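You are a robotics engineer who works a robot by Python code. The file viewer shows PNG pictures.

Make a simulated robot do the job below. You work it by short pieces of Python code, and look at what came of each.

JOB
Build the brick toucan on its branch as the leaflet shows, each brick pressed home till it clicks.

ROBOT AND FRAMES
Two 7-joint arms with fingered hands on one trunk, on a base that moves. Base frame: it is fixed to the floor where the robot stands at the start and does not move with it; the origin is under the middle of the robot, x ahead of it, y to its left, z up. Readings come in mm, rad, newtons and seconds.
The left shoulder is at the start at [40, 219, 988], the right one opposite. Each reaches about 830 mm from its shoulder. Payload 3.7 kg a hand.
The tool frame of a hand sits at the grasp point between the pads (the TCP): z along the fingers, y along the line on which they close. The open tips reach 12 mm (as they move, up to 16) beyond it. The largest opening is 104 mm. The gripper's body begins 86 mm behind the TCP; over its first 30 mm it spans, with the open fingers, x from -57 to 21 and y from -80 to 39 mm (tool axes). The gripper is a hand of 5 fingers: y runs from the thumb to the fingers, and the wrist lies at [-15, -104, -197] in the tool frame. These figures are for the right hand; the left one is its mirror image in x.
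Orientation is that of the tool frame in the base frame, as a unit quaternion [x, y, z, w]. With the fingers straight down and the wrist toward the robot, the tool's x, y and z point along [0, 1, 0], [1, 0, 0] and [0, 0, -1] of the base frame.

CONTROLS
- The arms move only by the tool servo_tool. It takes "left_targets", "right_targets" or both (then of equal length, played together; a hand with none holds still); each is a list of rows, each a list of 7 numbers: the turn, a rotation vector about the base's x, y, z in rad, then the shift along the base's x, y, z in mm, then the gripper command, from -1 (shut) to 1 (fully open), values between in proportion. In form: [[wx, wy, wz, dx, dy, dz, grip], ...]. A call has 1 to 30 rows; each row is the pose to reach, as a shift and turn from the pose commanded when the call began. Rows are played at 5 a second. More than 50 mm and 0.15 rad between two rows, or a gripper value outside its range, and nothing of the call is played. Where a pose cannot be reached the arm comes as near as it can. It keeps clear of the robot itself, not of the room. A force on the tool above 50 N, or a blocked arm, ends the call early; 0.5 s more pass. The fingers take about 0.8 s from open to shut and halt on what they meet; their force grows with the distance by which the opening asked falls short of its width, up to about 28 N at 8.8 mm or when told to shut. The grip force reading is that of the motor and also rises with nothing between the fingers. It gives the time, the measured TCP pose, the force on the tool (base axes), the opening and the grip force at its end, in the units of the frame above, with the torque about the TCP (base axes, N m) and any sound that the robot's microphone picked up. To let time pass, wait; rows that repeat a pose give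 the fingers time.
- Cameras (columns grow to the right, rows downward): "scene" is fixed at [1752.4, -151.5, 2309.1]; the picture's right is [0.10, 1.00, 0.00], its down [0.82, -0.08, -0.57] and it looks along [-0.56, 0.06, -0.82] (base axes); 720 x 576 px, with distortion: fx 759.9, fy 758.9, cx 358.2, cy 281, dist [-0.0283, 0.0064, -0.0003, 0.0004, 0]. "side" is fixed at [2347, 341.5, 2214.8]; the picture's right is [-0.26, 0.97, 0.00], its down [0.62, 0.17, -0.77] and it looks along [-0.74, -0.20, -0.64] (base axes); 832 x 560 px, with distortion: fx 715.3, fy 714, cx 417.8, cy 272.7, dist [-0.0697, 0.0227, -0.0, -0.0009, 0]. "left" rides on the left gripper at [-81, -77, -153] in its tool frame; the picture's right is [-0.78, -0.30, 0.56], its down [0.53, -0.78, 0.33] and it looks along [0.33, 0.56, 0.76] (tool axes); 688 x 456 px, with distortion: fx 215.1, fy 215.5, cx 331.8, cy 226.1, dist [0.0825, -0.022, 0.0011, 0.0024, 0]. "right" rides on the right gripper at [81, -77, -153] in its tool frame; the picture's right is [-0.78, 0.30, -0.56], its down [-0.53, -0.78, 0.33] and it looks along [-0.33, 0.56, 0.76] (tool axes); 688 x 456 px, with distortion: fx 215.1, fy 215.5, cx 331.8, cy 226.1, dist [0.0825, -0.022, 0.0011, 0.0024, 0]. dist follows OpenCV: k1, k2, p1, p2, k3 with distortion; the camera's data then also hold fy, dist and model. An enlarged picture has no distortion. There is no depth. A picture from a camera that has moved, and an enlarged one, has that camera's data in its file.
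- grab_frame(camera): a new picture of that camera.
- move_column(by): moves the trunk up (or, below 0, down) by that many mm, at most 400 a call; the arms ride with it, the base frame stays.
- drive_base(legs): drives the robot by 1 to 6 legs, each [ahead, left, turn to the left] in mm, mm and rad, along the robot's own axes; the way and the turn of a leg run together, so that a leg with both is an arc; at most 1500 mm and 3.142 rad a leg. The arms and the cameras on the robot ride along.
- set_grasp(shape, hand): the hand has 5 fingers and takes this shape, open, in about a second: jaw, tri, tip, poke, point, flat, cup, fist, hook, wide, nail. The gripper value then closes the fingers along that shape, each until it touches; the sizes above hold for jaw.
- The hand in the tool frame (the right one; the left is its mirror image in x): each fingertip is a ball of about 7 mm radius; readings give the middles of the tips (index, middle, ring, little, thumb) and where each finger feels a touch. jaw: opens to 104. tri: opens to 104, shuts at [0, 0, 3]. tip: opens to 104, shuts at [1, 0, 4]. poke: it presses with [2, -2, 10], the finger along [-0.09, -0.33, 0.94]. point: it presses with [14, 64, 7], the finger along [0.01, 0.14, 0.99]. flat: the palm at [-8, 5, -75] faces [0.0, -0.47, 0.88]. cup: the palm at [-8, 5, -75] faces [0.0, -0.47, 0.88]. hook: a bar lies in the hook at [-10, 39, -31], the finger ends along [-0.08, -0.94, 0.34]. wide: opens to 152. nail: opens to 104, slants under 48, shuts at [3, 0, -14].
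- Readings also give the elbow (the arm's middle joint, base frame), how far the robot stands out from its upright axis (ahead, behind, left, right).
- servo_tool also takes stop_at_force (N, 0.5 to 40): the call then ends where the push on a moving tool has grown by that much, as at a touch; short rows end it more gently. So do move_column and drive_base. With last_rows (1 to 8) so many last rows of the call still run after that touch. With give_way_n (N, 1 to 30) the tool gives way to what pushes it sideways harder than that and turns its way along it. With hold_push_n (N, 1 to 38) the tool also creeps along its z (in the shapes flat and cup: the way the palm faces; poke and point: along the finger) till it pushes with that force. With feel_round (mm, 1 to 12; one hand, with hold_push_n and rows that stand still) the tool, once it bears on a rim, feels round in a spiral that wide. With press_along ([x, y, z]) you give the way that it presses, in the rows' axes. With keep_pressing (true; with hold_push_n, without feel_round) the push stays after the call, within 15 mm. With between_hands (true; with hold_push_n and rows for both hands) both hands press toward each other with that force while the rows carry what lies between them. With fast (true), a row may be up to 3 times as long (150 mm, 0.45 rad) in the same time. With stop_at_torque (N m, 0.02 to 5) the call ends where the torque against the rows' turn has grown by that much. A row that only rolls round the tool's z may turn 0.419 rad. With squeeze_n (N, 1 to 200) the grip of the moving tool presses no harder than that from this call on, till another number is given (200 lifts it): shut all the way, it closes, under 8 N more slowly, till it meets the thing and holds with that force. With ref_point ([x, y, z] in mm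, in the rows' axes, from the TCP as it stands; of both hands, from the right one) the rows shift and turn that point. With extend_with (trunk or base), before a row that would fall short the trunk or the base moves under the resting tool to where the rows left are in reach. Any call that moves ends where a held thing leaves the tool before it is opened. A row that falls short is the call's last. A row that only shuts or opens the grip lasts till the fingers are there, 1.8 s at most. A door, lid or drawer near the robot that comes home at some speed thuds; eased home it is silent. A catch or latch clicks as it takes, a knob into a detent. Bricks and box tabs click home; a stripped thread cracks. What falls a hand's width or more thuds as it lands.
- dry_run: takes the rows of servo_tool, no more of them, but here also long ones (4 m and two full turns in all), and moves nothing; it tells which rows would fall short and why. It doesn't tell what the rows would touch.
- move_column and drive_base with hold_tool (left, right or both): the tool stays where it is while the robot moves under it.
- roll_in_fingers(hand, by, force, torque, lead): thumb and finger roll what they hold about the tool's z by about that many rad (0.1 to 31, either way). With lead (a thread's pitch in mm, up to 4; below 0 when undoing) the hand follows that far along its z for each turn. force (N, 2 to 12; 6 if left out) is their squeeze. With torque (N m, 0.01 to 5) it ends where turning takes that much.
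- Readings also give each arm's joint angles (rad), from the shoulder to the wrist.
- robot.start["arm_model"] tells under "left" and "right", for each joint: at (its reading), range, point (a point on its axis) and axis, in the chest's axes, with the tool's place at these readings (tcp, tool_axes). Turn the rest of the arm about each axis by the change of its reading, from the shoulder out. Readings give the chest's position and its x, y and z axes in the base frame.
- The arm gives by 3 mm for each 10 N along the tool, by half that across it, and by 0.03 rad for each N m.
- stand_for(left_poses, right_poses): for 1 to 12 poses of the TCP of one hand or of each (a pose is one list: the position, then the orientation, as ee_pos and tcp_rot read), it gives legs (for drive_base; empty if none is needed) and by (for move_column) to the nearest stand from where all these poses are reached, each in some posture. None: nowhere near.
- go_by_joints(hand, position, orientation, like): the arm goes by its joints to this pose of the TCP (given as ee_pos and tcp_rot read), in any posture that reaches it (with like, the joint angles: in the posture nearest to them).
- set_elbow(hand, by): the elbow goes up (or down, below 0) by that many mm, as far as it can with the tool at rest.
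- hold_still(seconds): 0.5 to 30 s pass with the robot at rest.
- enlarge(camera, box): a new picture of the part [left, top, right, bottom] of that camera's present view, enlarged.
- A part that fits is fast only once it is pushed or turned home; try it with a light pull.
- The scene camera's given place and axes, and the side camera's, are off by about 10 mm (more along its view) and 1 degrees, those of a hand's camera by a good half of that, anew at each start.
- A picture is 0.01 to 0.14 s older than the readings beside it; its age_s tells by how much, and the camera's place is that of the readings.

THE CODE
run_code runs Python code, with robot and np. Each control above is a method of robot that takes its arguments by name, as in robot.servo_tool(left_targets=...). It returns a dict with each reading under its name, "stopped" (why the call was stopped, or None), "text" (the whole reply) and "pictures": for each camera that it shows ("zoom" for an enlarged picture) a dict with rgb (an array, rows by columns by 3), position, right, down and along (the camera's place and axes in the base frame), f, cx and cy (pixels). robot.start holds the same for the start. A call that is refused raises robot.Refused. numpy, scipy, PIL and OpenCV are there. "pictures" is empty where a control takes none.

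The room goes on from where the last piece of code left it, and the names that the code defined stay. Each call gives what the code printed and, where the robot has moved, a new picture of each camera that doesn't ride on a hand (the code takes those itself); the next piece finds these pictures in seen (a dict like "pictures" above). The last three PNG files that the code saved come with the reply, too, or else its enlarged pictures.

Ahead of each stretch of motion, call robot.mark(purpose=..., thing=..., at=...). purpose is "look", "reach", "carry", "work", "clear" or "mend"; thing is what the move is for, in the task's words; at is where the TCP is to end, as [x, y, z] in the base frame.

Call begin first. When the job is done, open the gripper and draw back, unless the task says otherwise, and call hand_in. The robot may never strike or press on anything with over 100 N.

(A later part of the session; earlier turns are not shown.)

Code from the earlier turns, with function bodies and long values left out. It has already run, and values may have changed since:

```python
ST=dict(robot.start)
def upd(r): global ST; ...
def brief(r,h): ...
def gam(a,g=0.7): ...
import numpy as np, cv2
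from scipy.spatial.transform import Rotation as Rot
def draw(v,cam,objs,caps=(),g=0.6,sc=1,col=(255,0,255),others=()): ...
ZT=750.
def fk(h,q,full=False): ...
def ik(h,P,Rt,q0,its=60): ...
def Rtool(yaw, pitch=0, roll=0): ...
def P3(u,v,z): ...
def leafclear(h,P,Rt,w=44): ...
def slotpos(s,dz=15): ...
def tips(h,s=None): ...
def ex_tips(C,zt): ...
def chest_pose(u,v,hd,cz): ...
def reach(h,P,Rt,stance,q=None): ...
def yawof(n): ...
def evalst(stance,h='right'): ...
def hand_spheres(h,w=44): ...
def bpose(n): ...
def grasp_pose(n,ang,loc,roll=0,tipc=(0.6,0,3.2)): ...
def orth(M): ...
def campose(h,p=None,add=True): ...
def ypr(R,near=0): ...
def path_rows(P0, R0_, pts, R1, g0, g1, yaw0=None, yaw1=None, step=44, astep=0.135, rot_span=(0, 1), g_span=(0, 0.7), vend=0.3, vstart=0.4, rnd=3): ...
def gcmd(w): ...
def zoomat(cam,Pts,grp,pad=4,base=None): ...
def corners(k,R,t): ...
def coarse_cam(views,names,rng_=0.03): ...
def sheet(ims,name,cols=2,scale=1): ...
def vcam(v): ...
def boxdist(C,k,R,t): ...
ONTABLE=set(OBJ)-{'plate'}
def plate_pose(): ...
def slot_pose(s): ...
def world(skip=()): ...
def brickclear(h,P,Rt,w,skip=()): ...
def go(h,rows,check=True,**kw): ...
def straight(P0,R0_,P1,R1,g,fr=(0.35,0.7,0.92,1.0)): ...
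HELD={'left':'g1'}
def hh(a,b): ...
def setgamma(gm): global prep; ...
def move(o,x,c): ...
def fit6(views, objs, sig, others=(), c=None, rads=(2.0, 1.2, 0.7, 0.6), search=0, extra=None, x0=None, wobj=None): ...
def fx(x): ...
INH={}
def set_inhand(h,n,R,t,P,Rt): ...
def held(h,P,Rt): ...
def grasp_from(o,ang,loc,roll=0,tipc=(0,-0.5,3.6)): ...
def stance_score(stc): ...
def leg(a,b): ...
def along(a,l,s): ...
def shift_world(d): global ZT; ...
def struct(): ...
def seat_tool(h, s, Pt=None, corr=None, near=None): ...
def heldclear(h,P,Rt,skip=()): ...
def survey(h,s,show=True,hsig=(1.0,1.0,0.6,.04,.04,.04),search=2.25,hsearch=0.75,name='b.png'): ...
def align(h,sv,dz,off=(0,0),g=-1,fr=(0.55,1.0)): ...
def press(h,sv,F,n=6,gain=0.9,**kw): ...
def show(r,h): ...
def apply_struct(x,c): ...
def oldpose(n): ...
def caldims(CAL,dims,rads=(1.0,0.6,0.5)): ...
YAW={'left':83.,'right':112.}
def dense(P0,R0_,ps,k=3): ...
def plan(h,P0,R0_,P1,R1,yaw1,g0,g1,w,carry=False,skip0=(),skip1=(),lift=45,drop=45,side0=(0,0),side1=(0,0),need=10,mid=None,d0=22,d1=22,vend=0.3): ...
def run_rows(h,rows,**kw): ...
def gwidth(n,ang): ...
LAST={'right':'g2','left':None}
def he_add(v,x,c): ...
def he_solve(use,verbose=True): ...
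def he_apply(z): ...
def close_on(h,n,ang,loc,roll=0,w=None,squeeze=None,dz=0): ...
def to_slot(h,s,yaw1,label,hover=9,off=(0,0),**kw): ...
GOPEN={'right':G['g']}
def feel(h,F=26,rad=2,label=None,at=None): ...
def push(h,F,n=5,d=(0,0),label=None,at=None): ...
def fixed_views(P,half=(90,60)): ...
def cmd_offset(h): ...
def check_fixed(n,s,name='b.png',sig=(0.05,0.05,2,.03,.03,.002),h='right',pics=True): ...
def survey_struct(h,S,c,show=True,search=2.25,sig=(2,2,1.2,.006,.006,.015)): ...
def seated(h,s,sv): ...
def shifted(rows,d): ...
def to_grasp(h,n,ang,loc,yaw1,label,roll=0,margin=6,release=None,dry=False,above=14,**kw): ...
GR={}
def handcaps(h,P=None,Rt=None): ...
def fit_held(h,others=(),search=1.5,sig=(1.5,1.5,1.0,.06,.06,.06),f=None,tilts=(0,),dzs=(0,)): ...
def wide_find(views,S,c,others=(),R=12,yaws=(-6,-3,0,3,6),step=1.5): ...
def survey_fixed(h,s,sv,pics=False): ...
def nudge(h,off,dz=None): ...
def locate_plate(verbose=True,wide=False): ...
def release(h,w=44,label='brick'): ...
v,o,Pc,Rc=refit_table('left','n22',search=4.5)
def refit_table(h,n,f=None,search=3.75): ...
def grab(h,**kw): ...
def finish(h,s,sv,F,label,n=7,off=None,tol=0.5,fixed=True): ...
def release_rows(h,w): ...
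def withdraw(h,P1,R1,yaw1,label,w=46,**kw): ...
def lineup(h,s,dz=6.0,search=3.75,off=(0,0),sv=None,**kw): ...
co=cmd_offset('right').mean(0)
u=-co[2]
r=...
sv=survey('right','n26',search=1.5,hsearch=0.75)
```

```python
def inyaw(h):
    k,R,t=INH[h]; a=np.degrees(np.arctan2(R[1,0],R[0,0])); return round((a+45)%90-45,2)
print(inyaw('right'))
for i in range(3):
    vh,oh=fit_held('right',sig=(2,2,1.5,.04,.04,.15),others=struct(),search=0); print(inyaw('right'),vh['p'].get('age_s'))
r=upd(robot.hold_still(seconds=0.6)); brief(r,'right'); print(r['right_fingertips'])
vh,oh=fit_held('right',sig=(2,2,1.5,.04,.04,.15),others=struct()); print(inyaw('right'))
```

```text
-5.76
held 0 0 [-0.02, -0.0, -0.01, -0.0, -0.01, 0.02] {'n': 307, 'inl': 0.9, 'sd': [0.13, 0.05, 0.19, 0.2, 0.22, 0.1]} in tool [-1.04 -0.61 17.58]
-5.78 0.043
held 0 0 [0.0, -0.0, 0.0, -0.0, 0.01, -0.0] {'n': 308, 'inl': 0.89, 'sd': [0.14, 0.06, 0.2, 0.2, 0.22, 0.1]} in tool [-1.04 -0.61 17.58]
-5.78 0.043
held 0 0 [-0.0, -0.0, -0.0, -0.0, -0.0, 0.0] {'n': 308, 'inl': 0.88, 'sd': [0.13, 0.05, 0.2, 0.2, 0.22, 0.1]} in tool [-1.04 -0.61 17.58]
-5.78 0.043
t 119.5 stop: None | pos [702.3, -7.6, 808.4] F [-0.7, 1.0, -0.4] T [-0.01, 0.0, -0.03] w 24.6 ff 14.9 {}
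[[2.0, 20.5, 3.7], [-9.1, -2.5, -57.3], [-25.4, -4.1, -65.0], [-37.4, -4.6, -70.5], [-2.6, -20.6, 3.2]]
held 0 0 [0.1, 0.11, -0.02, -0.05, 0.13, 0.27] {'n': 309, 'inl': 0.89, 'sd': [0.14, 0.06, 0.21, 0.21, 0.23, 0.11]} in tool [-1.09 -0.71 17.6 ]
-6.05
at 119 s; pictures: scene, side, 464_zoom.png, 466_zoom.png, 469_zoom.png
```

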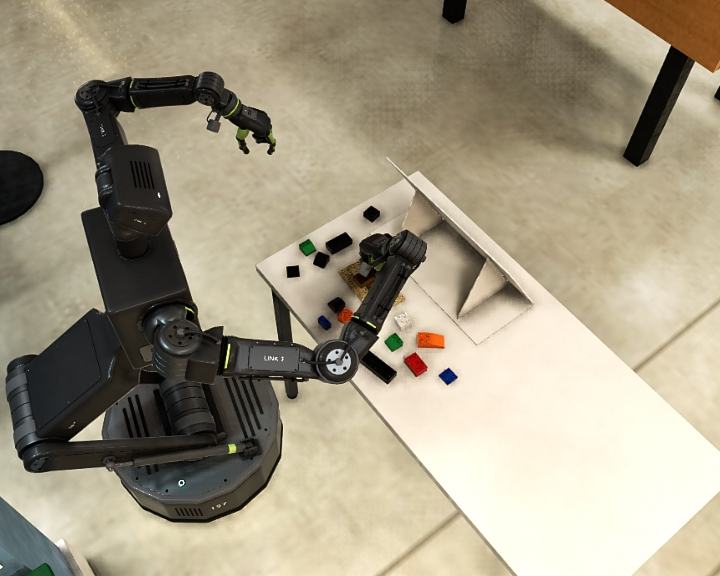

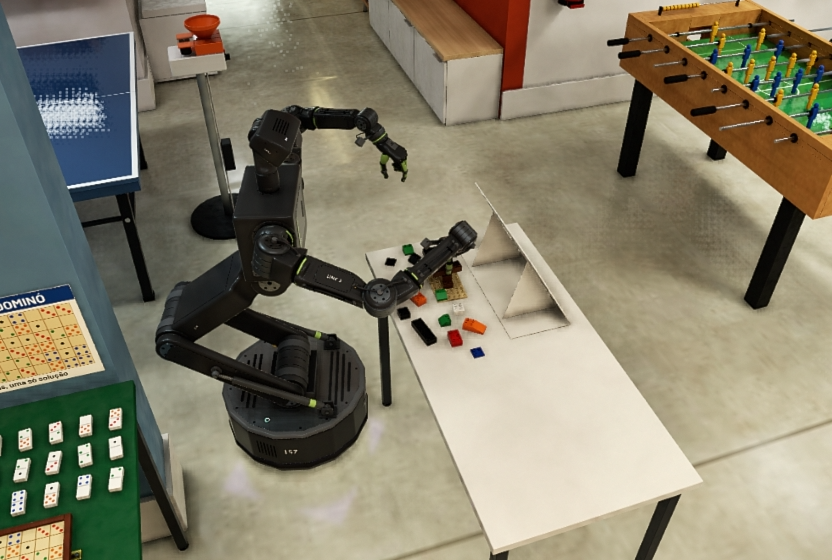

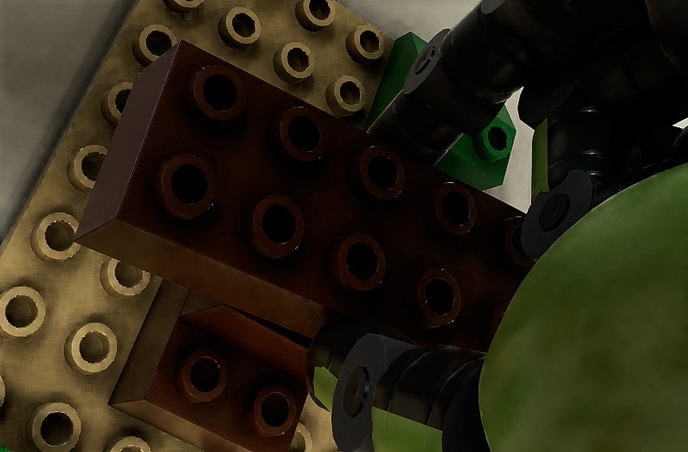

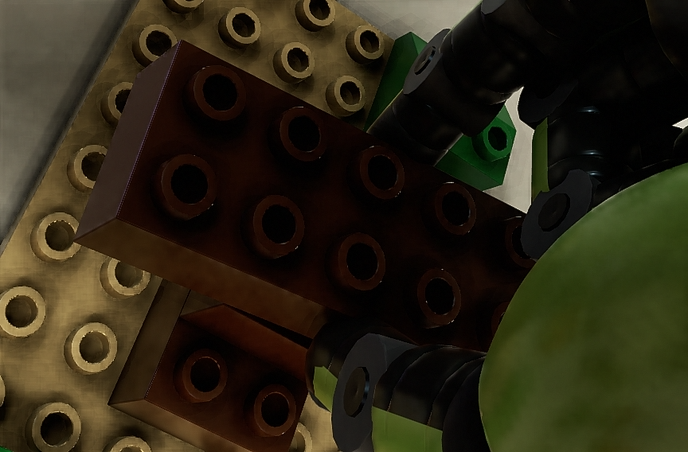

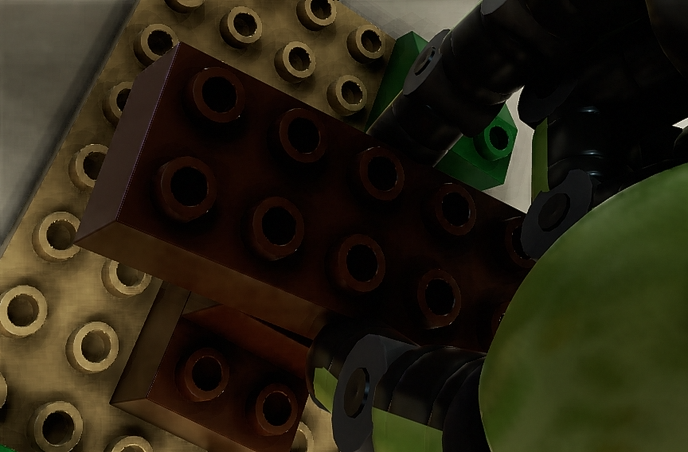

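```python
sv=survey('right','n26',search=0,hsearch=0,show=False)
go('right',align('right',sv,5.2,fr=(0.5,1.0)),check=False)
sv=survey('right','n26',search=1.5,hsearch=0.75); print(inyaw('right'),ST['right_fingertips'])
```

```text
held 0 0 [0.02, 0.03, 0.02, 0.03, 0.0, -0.03] {'n': 308, 'inl': 0.87, 'sd': [0.14, 0.06, 0.2, 0.22, 0.23, 0.11]} in tool [-1.11 -0.74 17.58]
struct [0.71, 0.23, 0.83, -0.05, 0.03, 0.06] {'n': 1812, 'inl': 0.87, 'sd': [0.04, 0.05, 0.11, 0.07, 0.08, 0.03]} 
 brick off seat (plate XYZ) [ 0.53 -0.49  6.15] turn [ 0.15 -0.54  5.76]
t 120.2 stop: None | pos [700.1, -6.4, 806.4] F [0.1, 0.4, -0.2] T [0.07, -0.01, -0.02] w 24.7 ff 14.8 {}
held 0 0 [-0.08, 0.6, 0.05, 0.54, 0.11, 2.45] {'n': 313, 'inl': 0.86, 'sd': [0.13, 0.06, 0.19, 0.21, 0.23, 0.11]} in tool [-1.85 -0.88 17.51]
struct [0.44, 0.6, -0.16, 0.02, 0.03, -0.03] {'n': 1757, 'inl': 0.87, 'sd': [0.04, 0.05, 0.1, 0.08, 0.07, 0.03]} 
 brick off seat (plate XYZ) [-0.72  1.2   4.44] turn [ 0.6  -0.09  2.05]
-8.48 [[2.0, 20.5, 3.7], [-9.1, -2.5, -57.3], [-25.4, -4.1, -65.0], [-37.4, -4.6, -70.5], [-3.7, -20.6, 3.1]]
at 120 s; pictures: scene, side, b.png
```

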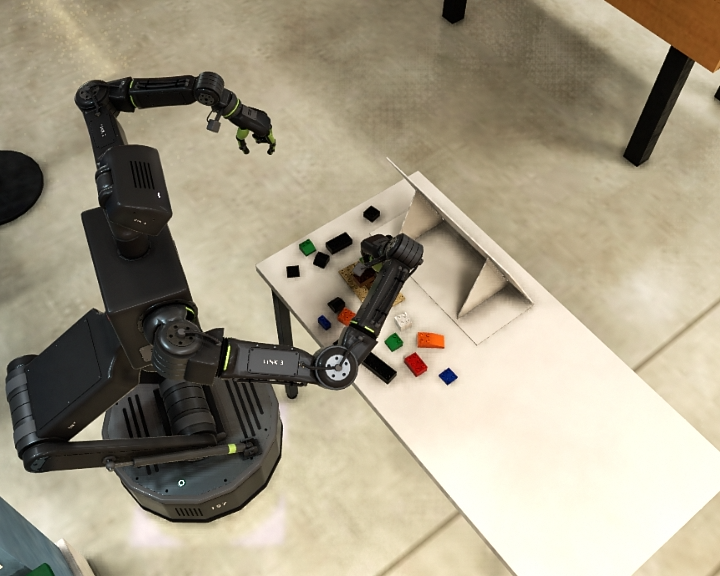

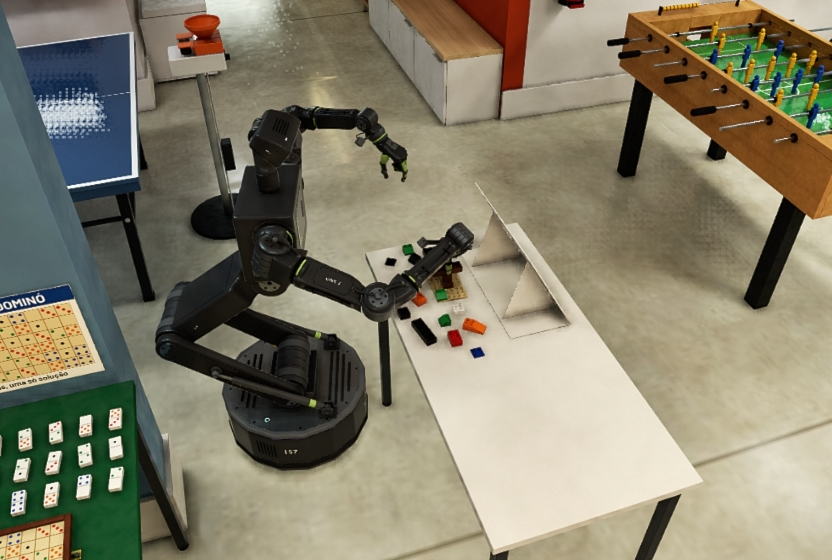

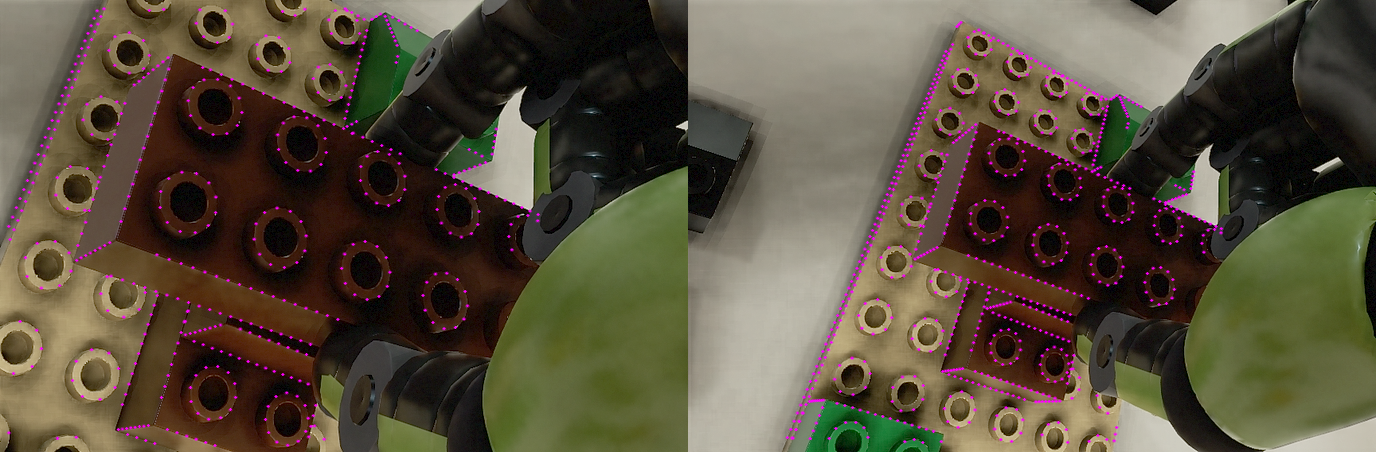

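```python
def nudge(h,off,dz=None,yaw=0):
    d=plate_pose()[1]@np.array([-off[0],-off[1],(4.9-off[2]) if dz is None else dz])
    return go(h,[[0,0,float(-np.radians(yaw)),*[float(x) for x in d],-1]],check=False)
nudge('right',sv['off']*[0.85,0.85,1],dz=0.1,yaw=sv['ang'][2])
sv=survey('right','n26',search=1.5,hsearch=0.75); print(inyaw('right'))
if np.hypot(*sv['off'][:2])<0.8 and abs(sv['ang'][2])<2.5:
    r=push('right',5,3,label='long brown 2x6 brick (step 4)',at=sv['Ps'])
    sv=survey('right','n26',search=1.5,hsearch=0.75); print(inyaw('right'))
```

```text
t 121.0 stop: None | pos [701.9, -7.9, 807.7] F [0.5, 0.5, 0.1] T [0.01, 0.01, 0.01] w 24.7 ff 14.3 {}
held 0 0 [0.04, -0.0, -0.05, 0.01, -0.04, 0.06] {'n': 311, 'inl': 0.85, 'sd': [0.12, 0.07, 0.18, 0.19, 0.21, 0.11]} in tool [-1.84 -0.92 17.55]
struct [1.0, 0.36, -1.21, -0.09, -0.02, -0.04] {'n': 1714, 'inl': 0.86, 'sd': [0.04, 0.05, 0.1, 0.08, 0.08, 0.03]} 
 brick off seat (plate XYZ) [-0.43  0.01  5.02] turn [0.72 0.12 0.21]
-8.54
t 121.8 stop: None | pos [701.7, -6.8, 803.7] F [0.9, 0.6, 4.8] T [0.02, -0.01, -0.02] w 24.7 ff 14.9 {}
[] [0.64, 0.24, 2.1] [2.0, 20.5, 3.7] [-3.7, -20.6, 3.1]
took 0.8
held 0 0 [0.02, 0.0, 0.41, -0.47, -0.12, -0.27] {'n': 309, 'inl': 0.82, 'sd': [0.13, 0.07, 0.19, 0.2, 0.23, 0.11]} in tool [-1.71 -0.92 17.16]
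struct [-0.02, 0.34, -1.31, 0.0, -0.01, -0.15] {'n': 1715, 'inl': 0.85, 'sd': [0.04, 0.05, 0.1, 0.08, 0.07, 0.03]} 
 brick off seat (plate XYZ) [0.02 0.14 3.16] turn [0.25 0.11 0.08]
-8.26
at 122 s; pictures: scene, side, b.png
```

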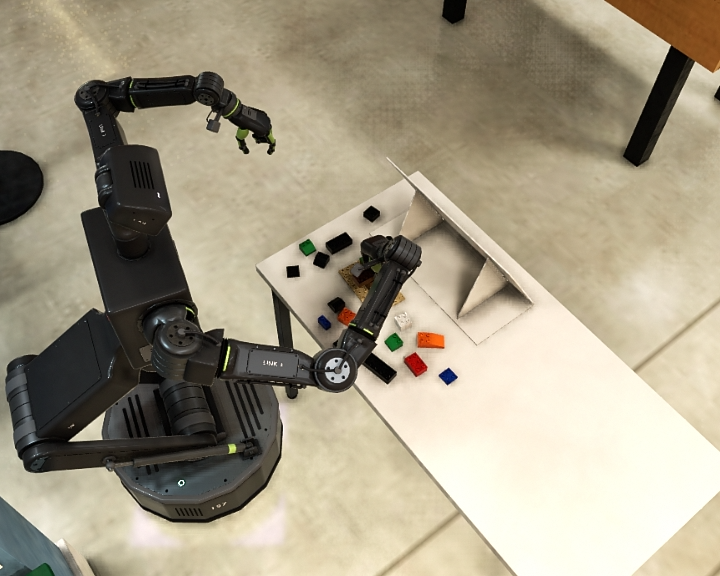

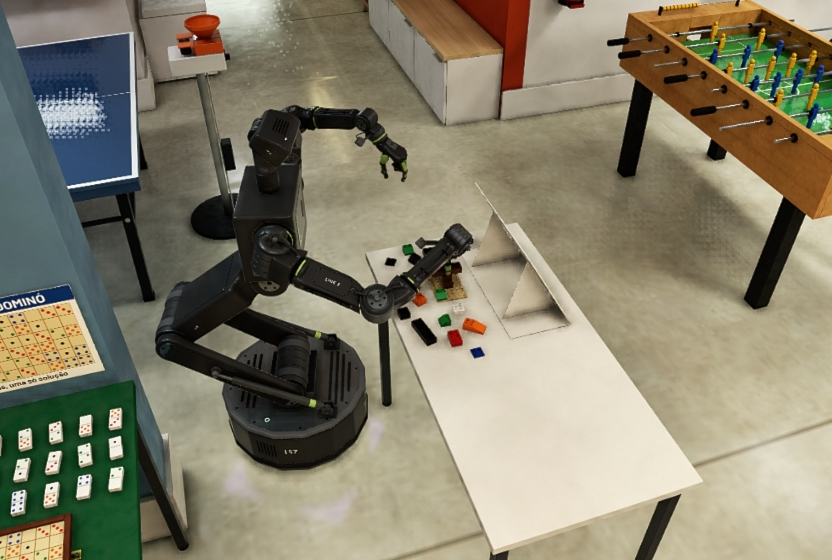

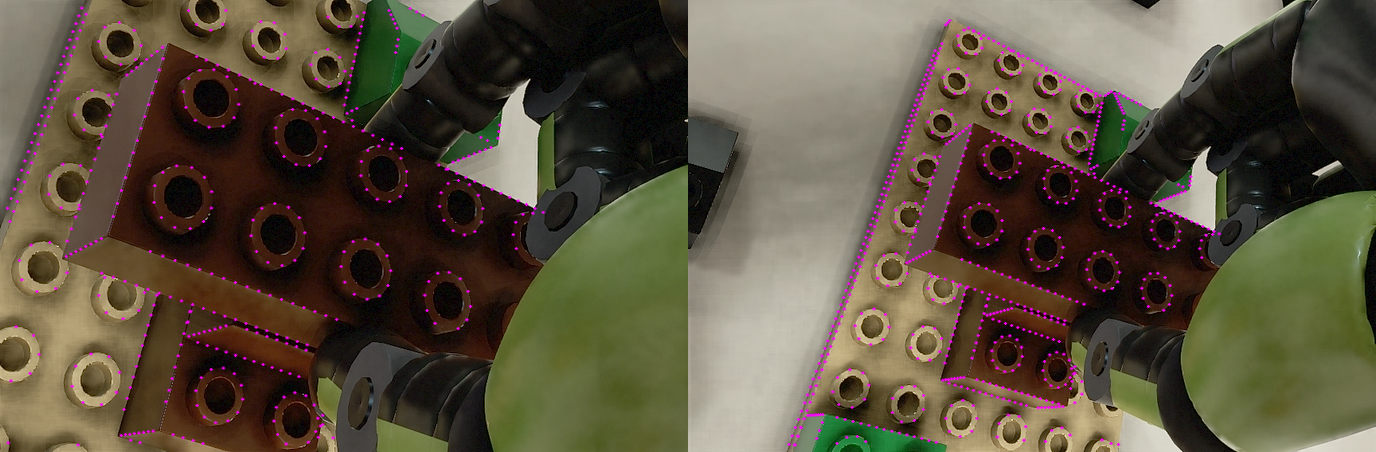

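```python
def push(h,F,n=5,d=(0,0),label=None,at=None,**kw):
    if label: robot.mark(purpose='work',thing=label+': press home',at=[float(x) for x in at])
    t0=ST['clock']; r=upd(robot.servo_tool(**{h+'_targets':[[0,0,0,float(d[0]),float(d[1]),0,-1]]*n},hold_push_n=F,press_along=[0,0,-1],**kw)); show(r,h); return r
r=push('right',16,6,squeeze_n=22)
sv=survey('right','n26',search=1.5,hsig=(1.5,1.5,2.5,.06,.06,.06),hsearch=1.5); print(inyaw('right'))
```

```text
t 123.2 stop: None | pos [701.3, -7.8, 800.0] F [1.2, -1.8, 13.9] T [0.05, -0.08, -0.06] w 25.1 ff 21.6 {'heard': 'click'}
['heard: click'] [0.23, -0.97, 10.7] [0.1, 18.1, 3.2] [-6.2, -21.1, 2.2]
held 0 0 [0.45, 1.1, 1.5, -0.57, -0.23, 0.08] {'n': 306, 'inl': 0.83, 'sd': [0.14, 0.07, 0.19, 0.19, 0.24, 0.11]} in tool [-2.43 -1.7  15.66]
struct [0.42, -0.26, -0.29, -0.11, 0.03, -0.09] {'n': 1683, 'inl': 0.86, 'sd': [0.04, 0.05, 0.1, 0.08, 0.08, 0.03]} 
 brick off seat (plate XYZ) [0.04 0.09 0.04] turn [-0.02  0.33  0.09]
-8.33
at 123 s; pictures: scene, side, b.png
```

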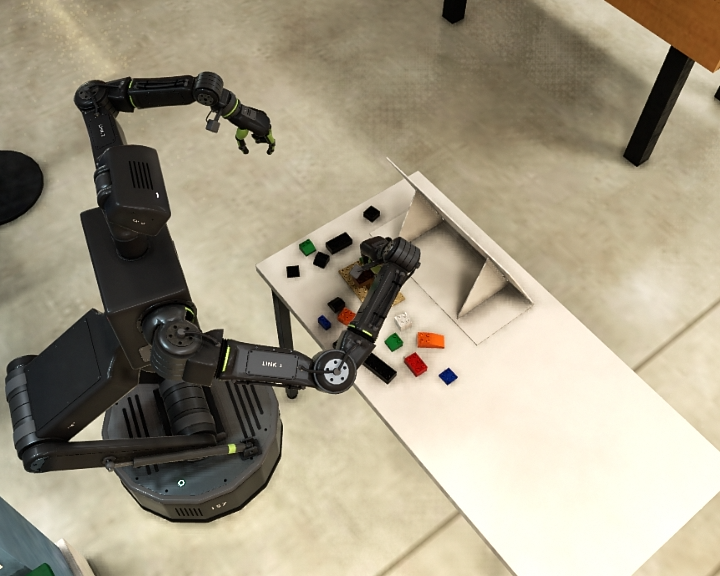

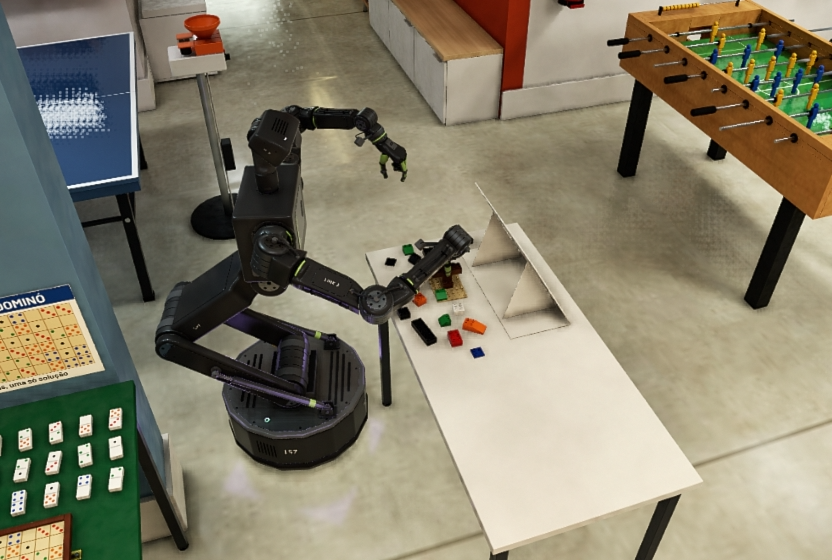

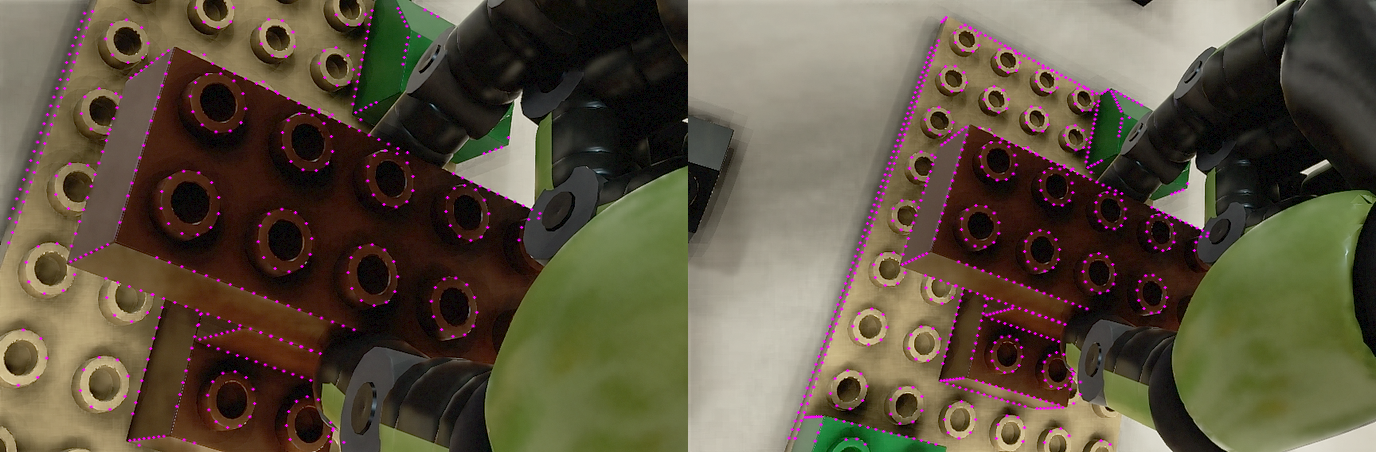

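```python
seated('right','n26',sv); YAW['right']=200
to_grasp('right','bp',180,(0,0,7.2),213,'blue 2x2 plate',release=46,margin=5.5,above=12,lift=50,d0=28)
locate_plate()
v,o,Pc,Rc=refit_table('right','bp'); print(ST['right_fingertips'])
sheet([draw(v,vcam(v),[o],v['caps'])],'b.png',1)
```

```text
bp yaw 213.4 finger room 18.5
plan rows 10 extra 0 clear [27, 19, 31, 53, 49, 43, 32, 32, 25, 22] leaf 94 other hand 373
cmd offset [-0.67  1.65 -9.15]
Traceback (most recent call last):
  File "code74", line 3, in <module>
    to_grasp('right','bp',180,(0,0,7.2),213,'blue 2x2 plate',release=46,margin=5.5,above=12,lift=50,d0=28)
    ~~~~~~~~^^^^^^^^^^^^^^^^^^^^^^^^^^^^^^^^^^^^^^^^^^^^^^^^^^^^^^^^^^^^^^^^^^^^^^^^^^^^^^^^^^^^^^^^^^^^^^
  File "code52", line 20, in to_grasp
    if 'every row is in reach' not in r['text']: raise RuntimeError(r['text'])
                                                 ^^^^^^^^^^^^^^^^^^^^^^^^^^^^^
RuntimeError: right hand would fall short: row 11, 12, 13 (row 11: joint 4 at its end (1 is at the shoulder); short by 42.0 mm and 0.017 rad; no clear posture reaches the last pose from here; it does with the base 100.0 mm ahead and 0.0 to the left; it does with the tool turned by [0.506, -0.105, 0.0] rad about the base axes; with extend_with the robot looks for a place from which the rows are in reach)
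right fingertips at the last pose, as now bent (base frame): [[954.0, 138.0, 759.0], [966.0, 157.0, 820.0], [958.0, 171.0, 827.0], [953.0, 182.0, 832.0], [984.0, 165.0, 761.0]]
at 123 s; pictures: scene, side
```

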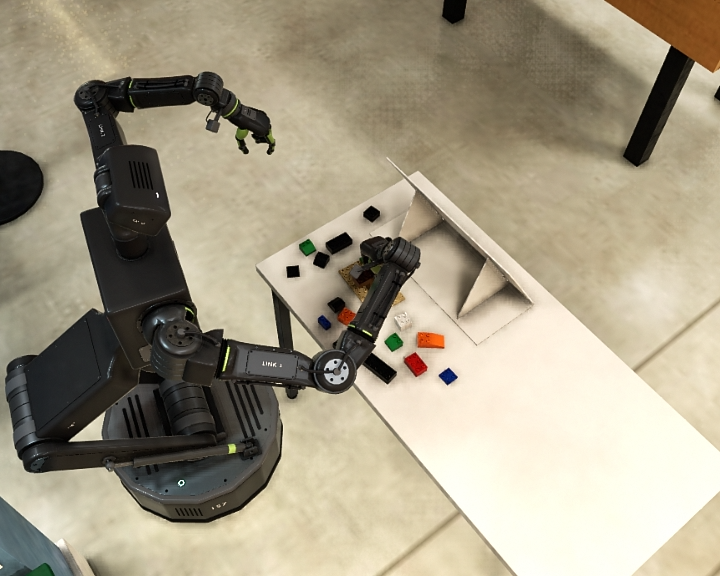

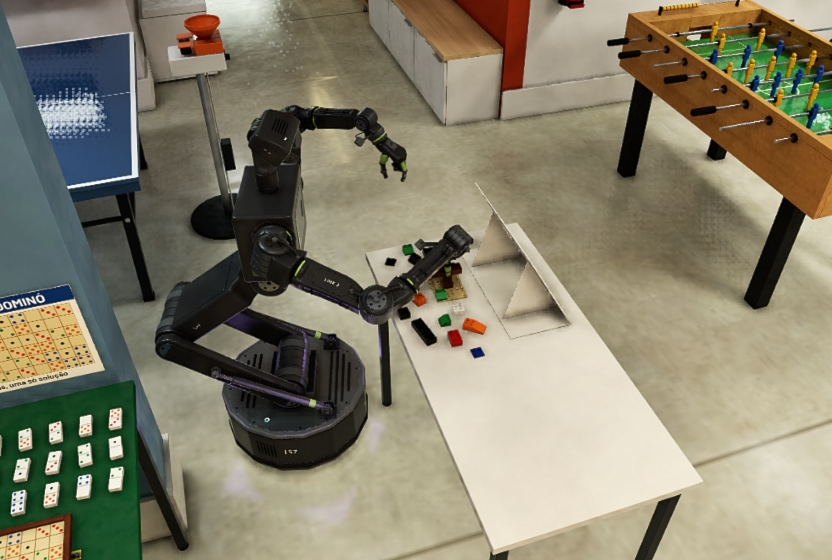

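```python
to_grasp('right','bp',90,(0,0,7.2),123,'blue 2x2 plate',release=46,margin=5.5,above=12,lift=55,d0=35)
locate_plate()
v,o,Pc,Rc=refit_table('right','bp'); print(ST['right_fingertips'])
sheet([draw(v,vcam(v),[o],v['caps'])],'b.png',1)
```

```text
bp yaw 123.4 finger room 33.3
plan rows 13 extra 0 clear [26, 23, 27, 50, 58, 54, 50, 44, 38, 31, 31, 37, 35] leaf 94 other hand 374
cmd offset [-0.67  1.65 -9.15]
t 127.5 stop: None | pos [968.3, 149.4, 761.5] F [0.0, 0.1, 0.4] T [-0.01, 0.04, 0.01] w 44.1 ff 0.1 {}
[1.101, 0.963, -0.923, 1.346, 1.262, -1.112, -0.002] None
plate [-1.21, 1.4, -0.56, -0.02, 0.07, 0.02] {'n': 3084, 'inl': 0.79, 'sd': [0.06, 0.03, 0.07, 0.03, 0.03, 0.03]} -> [701.59  -4.92] 28.67
bp on table [0.96, 0.29, 0.6, 0.04, -0.0, 0.06] {'n': 173, 'inl': 0.78, 'sd': [0.06, 0.18, 0.28, 0.11, 0.11, 0.19]}
[[0.6, 28.5, 3.9], [-8.7, -3.7, -47.0], [-25.1, -6.7, -55.9], [-36.4, -7.8, -61.6], [0.2, -28.7, 1.9]]
at 128 s; pictures: scene, side, b.png
```

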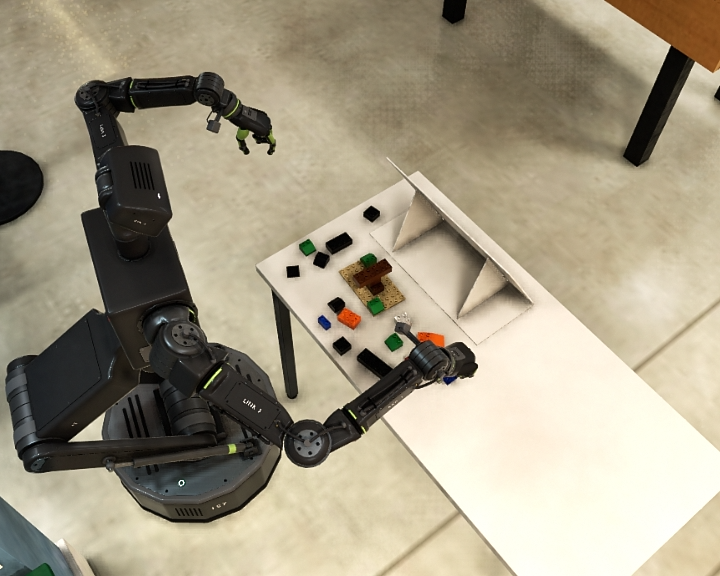

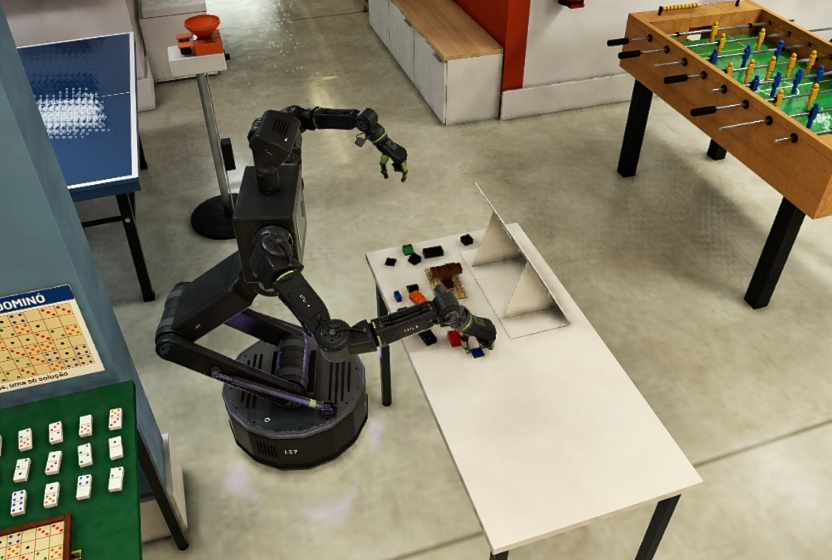

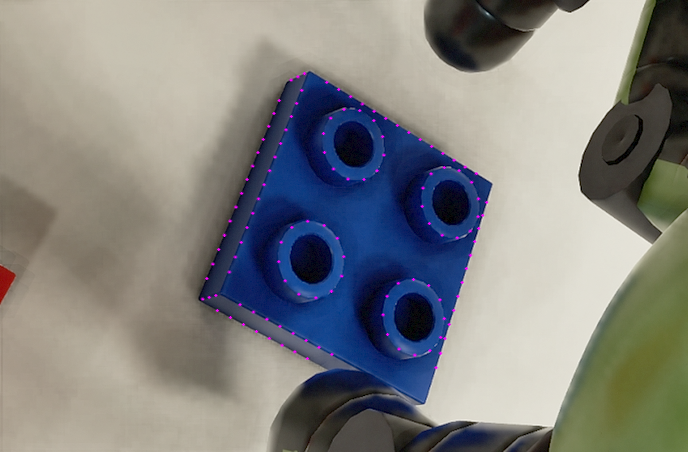

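```python
def grab_flat(h,squeeze=10):
    n,ang,loc,roll=GR[h]; v,o,Pc,Rc=refit_table(h,n); Pg,Rg=grasp_from(o,ang,(loc[0],loc[1],8.6),roll); g=GOPEN[h]
    go(h,straight(Pc,Rc,Pg,Rg,g,fr=(0.65,1.0)),check=False)
    r=upd(robot.servo_tool(**{h+'_targets':[[0,0,0,0,0,0,g]]*3},hold_push_n=4,press_along=[0,0,-1])); show(r,h); print(r.get(h+'_touch'),'TCP over brick bottom',campose(h)[0][2]-o[2][2])
    r=upd(robot.servo_tool(**{h+'_targets':[[0,0,0,0,0,0,-1]]*2},hold_push_n=4,press_along=[0,0,-1],squeeze_n=squeeze)); show(r,h); print(r.get(h+'_touch'))
    Pc,Rc=campose(h); set_inhand(h,n,o[1],o[2],Pc,Rc); HELD[h]=n; ONTABLE.discard(n); LAST[h]=n
    return fit_held(h,sig=(1.5,1.5,0.7,.05,.05,.05),others=world())
vh,oh=grab_flat('right')
FV=fixed_views(oh[2]); sheet([draw(vh,vcam(vh),[oh],vh['caps']),gam(np.asarray(FV[1]['p']['rgb']))],'b.png')
```

```text
bp on table [0.96, 0.28, 0.61, 0.04, -0.0, 0.06] {'n': 173, 'inl': 0.81, 'sd': [0.06, 0.18, 0.27, 0.11, 0.11, 0.18]}
t 128.2 stop: None | pos [970.3, 148.5, 752.7] F [-0.3, 0.9, 0.1] T [0.02, 0.02, 0.0] w 44.1 ff 0.1 {}
t 129.3 stop: None | pos [969.1, 147.5, 751.9] F [-1.6, -0.4, 5.7] T [-0.04, 0.04, 0.06] w 39.0 ff 0.1 {}
[] [-0.2, -0.38, 3.41] [0.6, 28.5, 3.9] [-0.5, -28.5, 2.6]
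[[3.5, 30.7, 13.2], None, None, None, [4.1, -31.7, 11.9]] TCP over brick bottom 12.17080233170077
t 130.2 stop: None | pos [970.1, 149.9, 752.1] F [-0.4, 1.6, 3.3] T [0.08, 0.05, -0.04] w 21.8 ff 4.7 {}
[] [-0.67, 0.84, 4.44] [0.1, 19.8, 5.2] [-0.6, -21.8, 2.5]
[[0.7, 19.8, 9.6], None, None, None, [-0.1, -15.8, 7.5]]
held 0 0 [-0.11, -1.85, -0.55, -0.08, -0.06, -0.09] {'n': 150, 'inl': 0.89, 'sd': [0.08, 0.29, 0.42, 0.39, 0.38, 0.23]} in tool [ 0.95 -1.46 12.53]
at 130 s; pictures: scene, side, b.png
```

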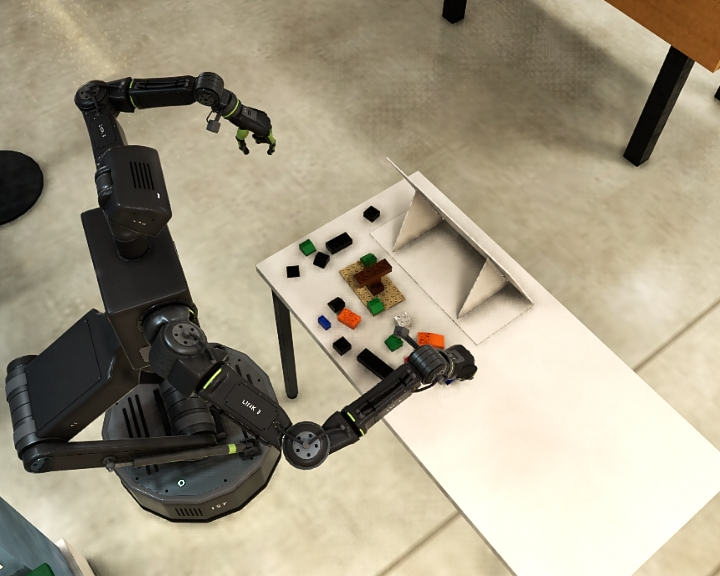

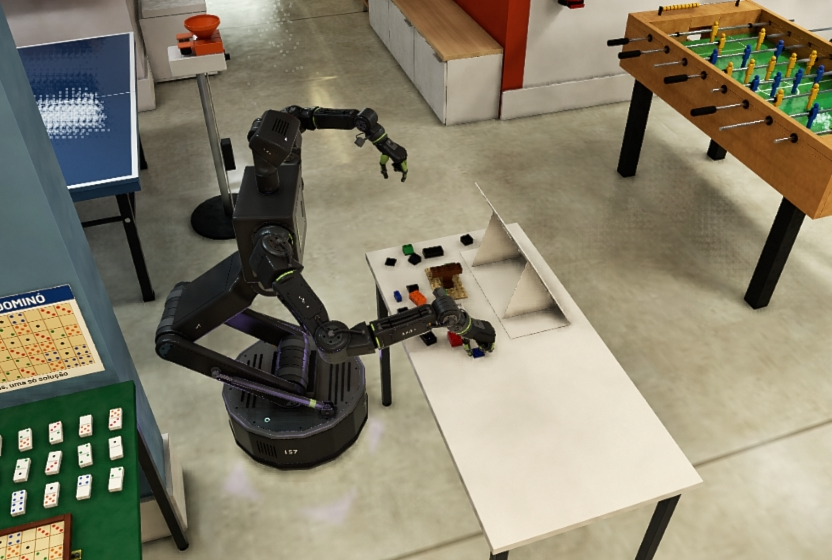

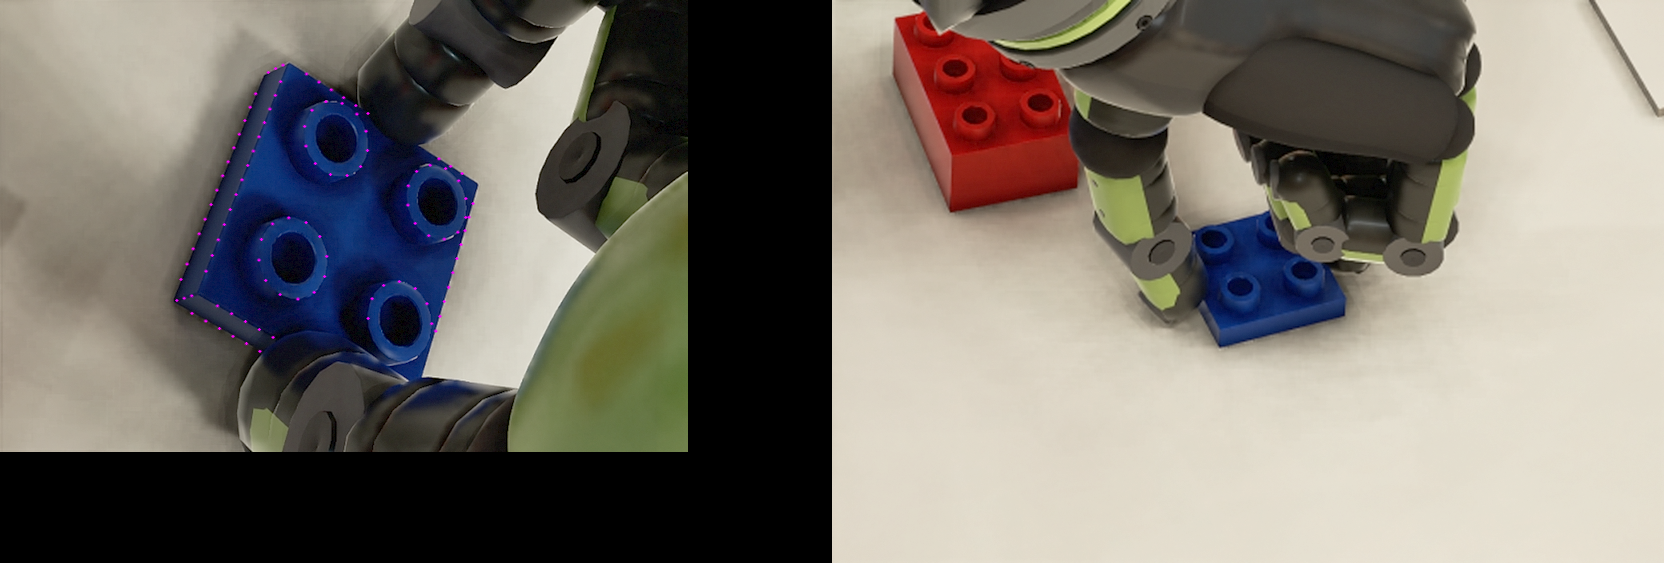

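```python
robot.mark(purpose='carry',thing='blue 2x2 plate (step 5)',at=[float(x) for x in slot_pose('bp')[1]+[0,0,12]])
r=go('right',[[0,0,0,0,0,0,-1],[0,0,0,0,0,3,-1],[0,0,0,0,0,7,-1],[0,0,0,0,0,13,-1]],check=False); show(r,'right'); print(r.get('right_touch'))
vh,oh=fit_held('right',sig=(1.5,1.5,1.5,.1,.1,.08),others=world()); print(oh[2][2]-ZT,np.degrees(Rot.from_matrix(oh[1]).as_euler('zyx')))
FV=fixed_views(oh[2]); sheet([draw(vh,vcam(vh),[oh],vh['caps']),gam(np.asarray(FV[1]['p']['rgb']))],'b.png')
```

```text
t 131.5 stop: None | pos [971.0, 146.9, 762.0] F [0.0, -0.8, 0.3] T [0.01, 0.0, -0.01] w 18.7 ff 10.1 {}
t 131.5 stop: None | pos [971.0, 146.9, 762.0] F [0.0, -0.8, 0.3] T [0.01, 0.0, -0.01] w 18.7 ff 10.1 {}
[] None [1.4, 13.1, 3.0] [-0.2, -17.3, 3.4]
[[-5.1, 12.8, 10.0], None, None, None, [-5.4, -17.2, 10.7]]
held 0 0 [-0.18, -1.42, -1.54, 2.93, 0.13, 1.37] {'n': 99, 'inl': 0.38, 'sd': [0.13, 0.53, 0.81, 1.08, 0.96, 0.63]} in tool [ 1.61 -2.17 14.15]
7.6827560922251905 [34.75 -0.13  2.44]
at 132 s; pictures: scene, side, b.png
```

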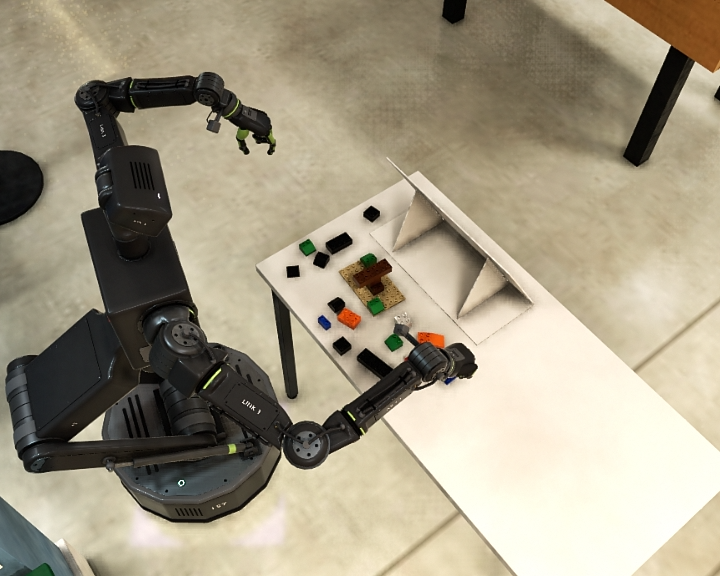

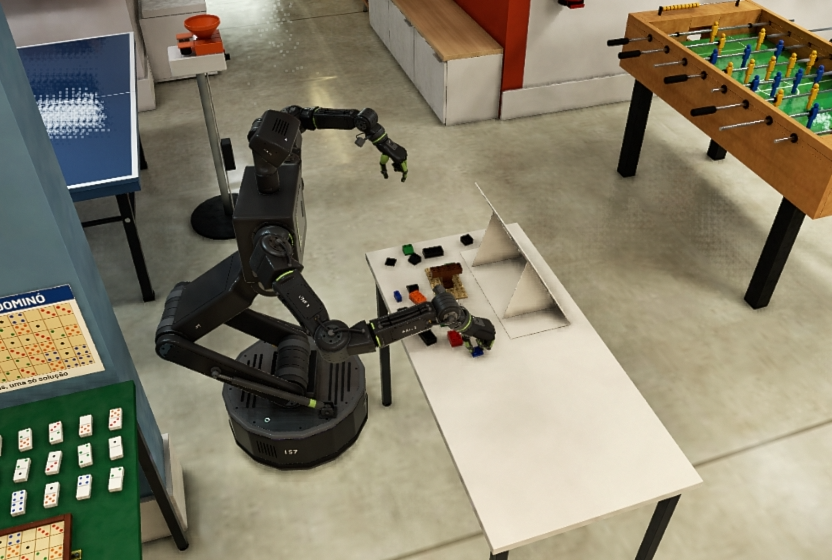

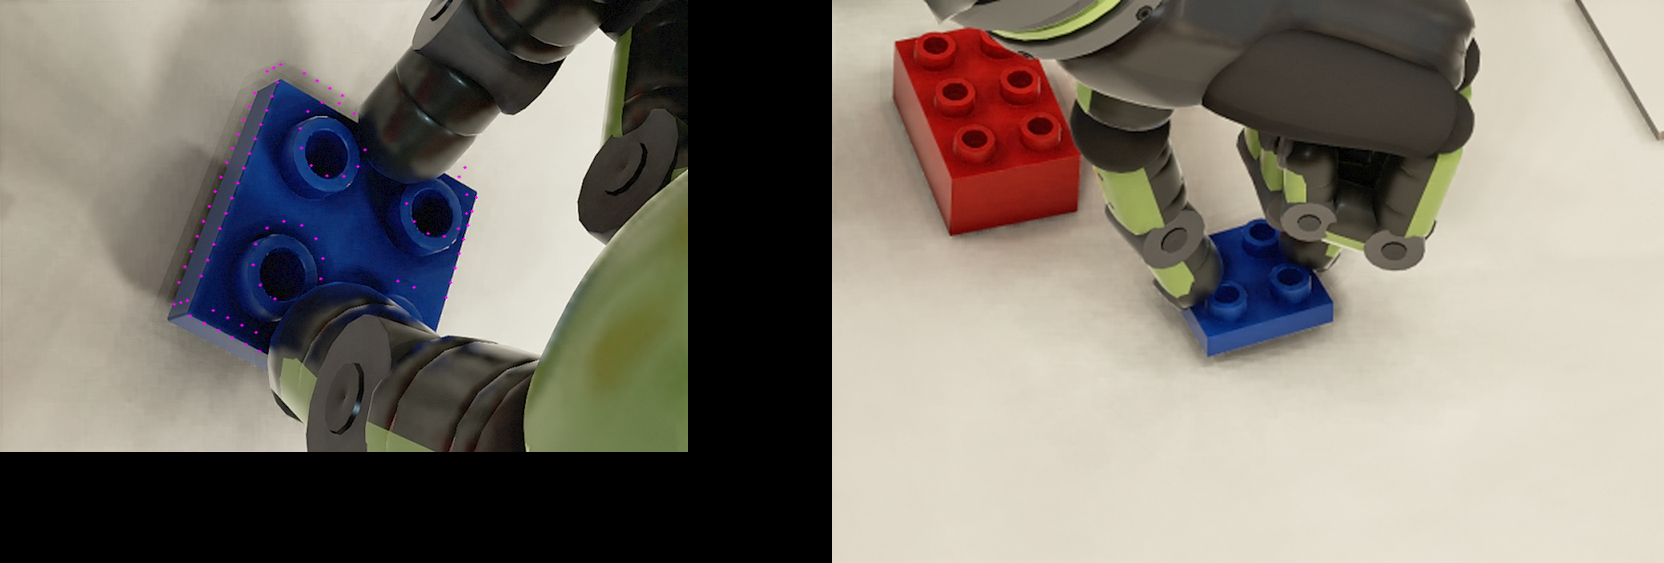

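```python
vh,oh=fit_held('right',sig=(1.5,1.5,2,.1,.1,.08),others=world(),dzs=(-1.5,-3,-4.5),search=2.25); print(oh[2][2]-ZT,np.degrees(Rot.from_matrix(oh[1]).as_euler('zyx')))
for v in FV: v['caps']=handcaps('right')
x,info=fit6([vh]+FV[1:],[oh],(1.5,1.5,2,.1,.1,.08)); print(fx(x),info)
r=robot.grab_frame(camera='right')
sheet([draw(vh,vcam(vh),[oh],vh['caps']),draw(FV[1],vcam(FV[1]),[oh],vh['caps'])],'b.png')
```

```text
held 0 -1.5 [1.28, -0.38, -0.39, -0.0, -1.8, -0.45] {'n': 120, 'inl': 0.84, 'sd': [0.1, 0.36, 0.58, 0.59, 0.51, 0.27]} in tool [ 0.46 -3.4  16.03]
5.795458547475732 [34.38 -1.95  2.43]
[-0.17, -0.74, 1.39, -0.15, -0.67, 0.24] {'n': 233, 'inl': 0.48, 'sd': [0.07, 0.1, 0.08, 0.43, 0.35, 0.21]}
at 132 s; pictures: b.png
```

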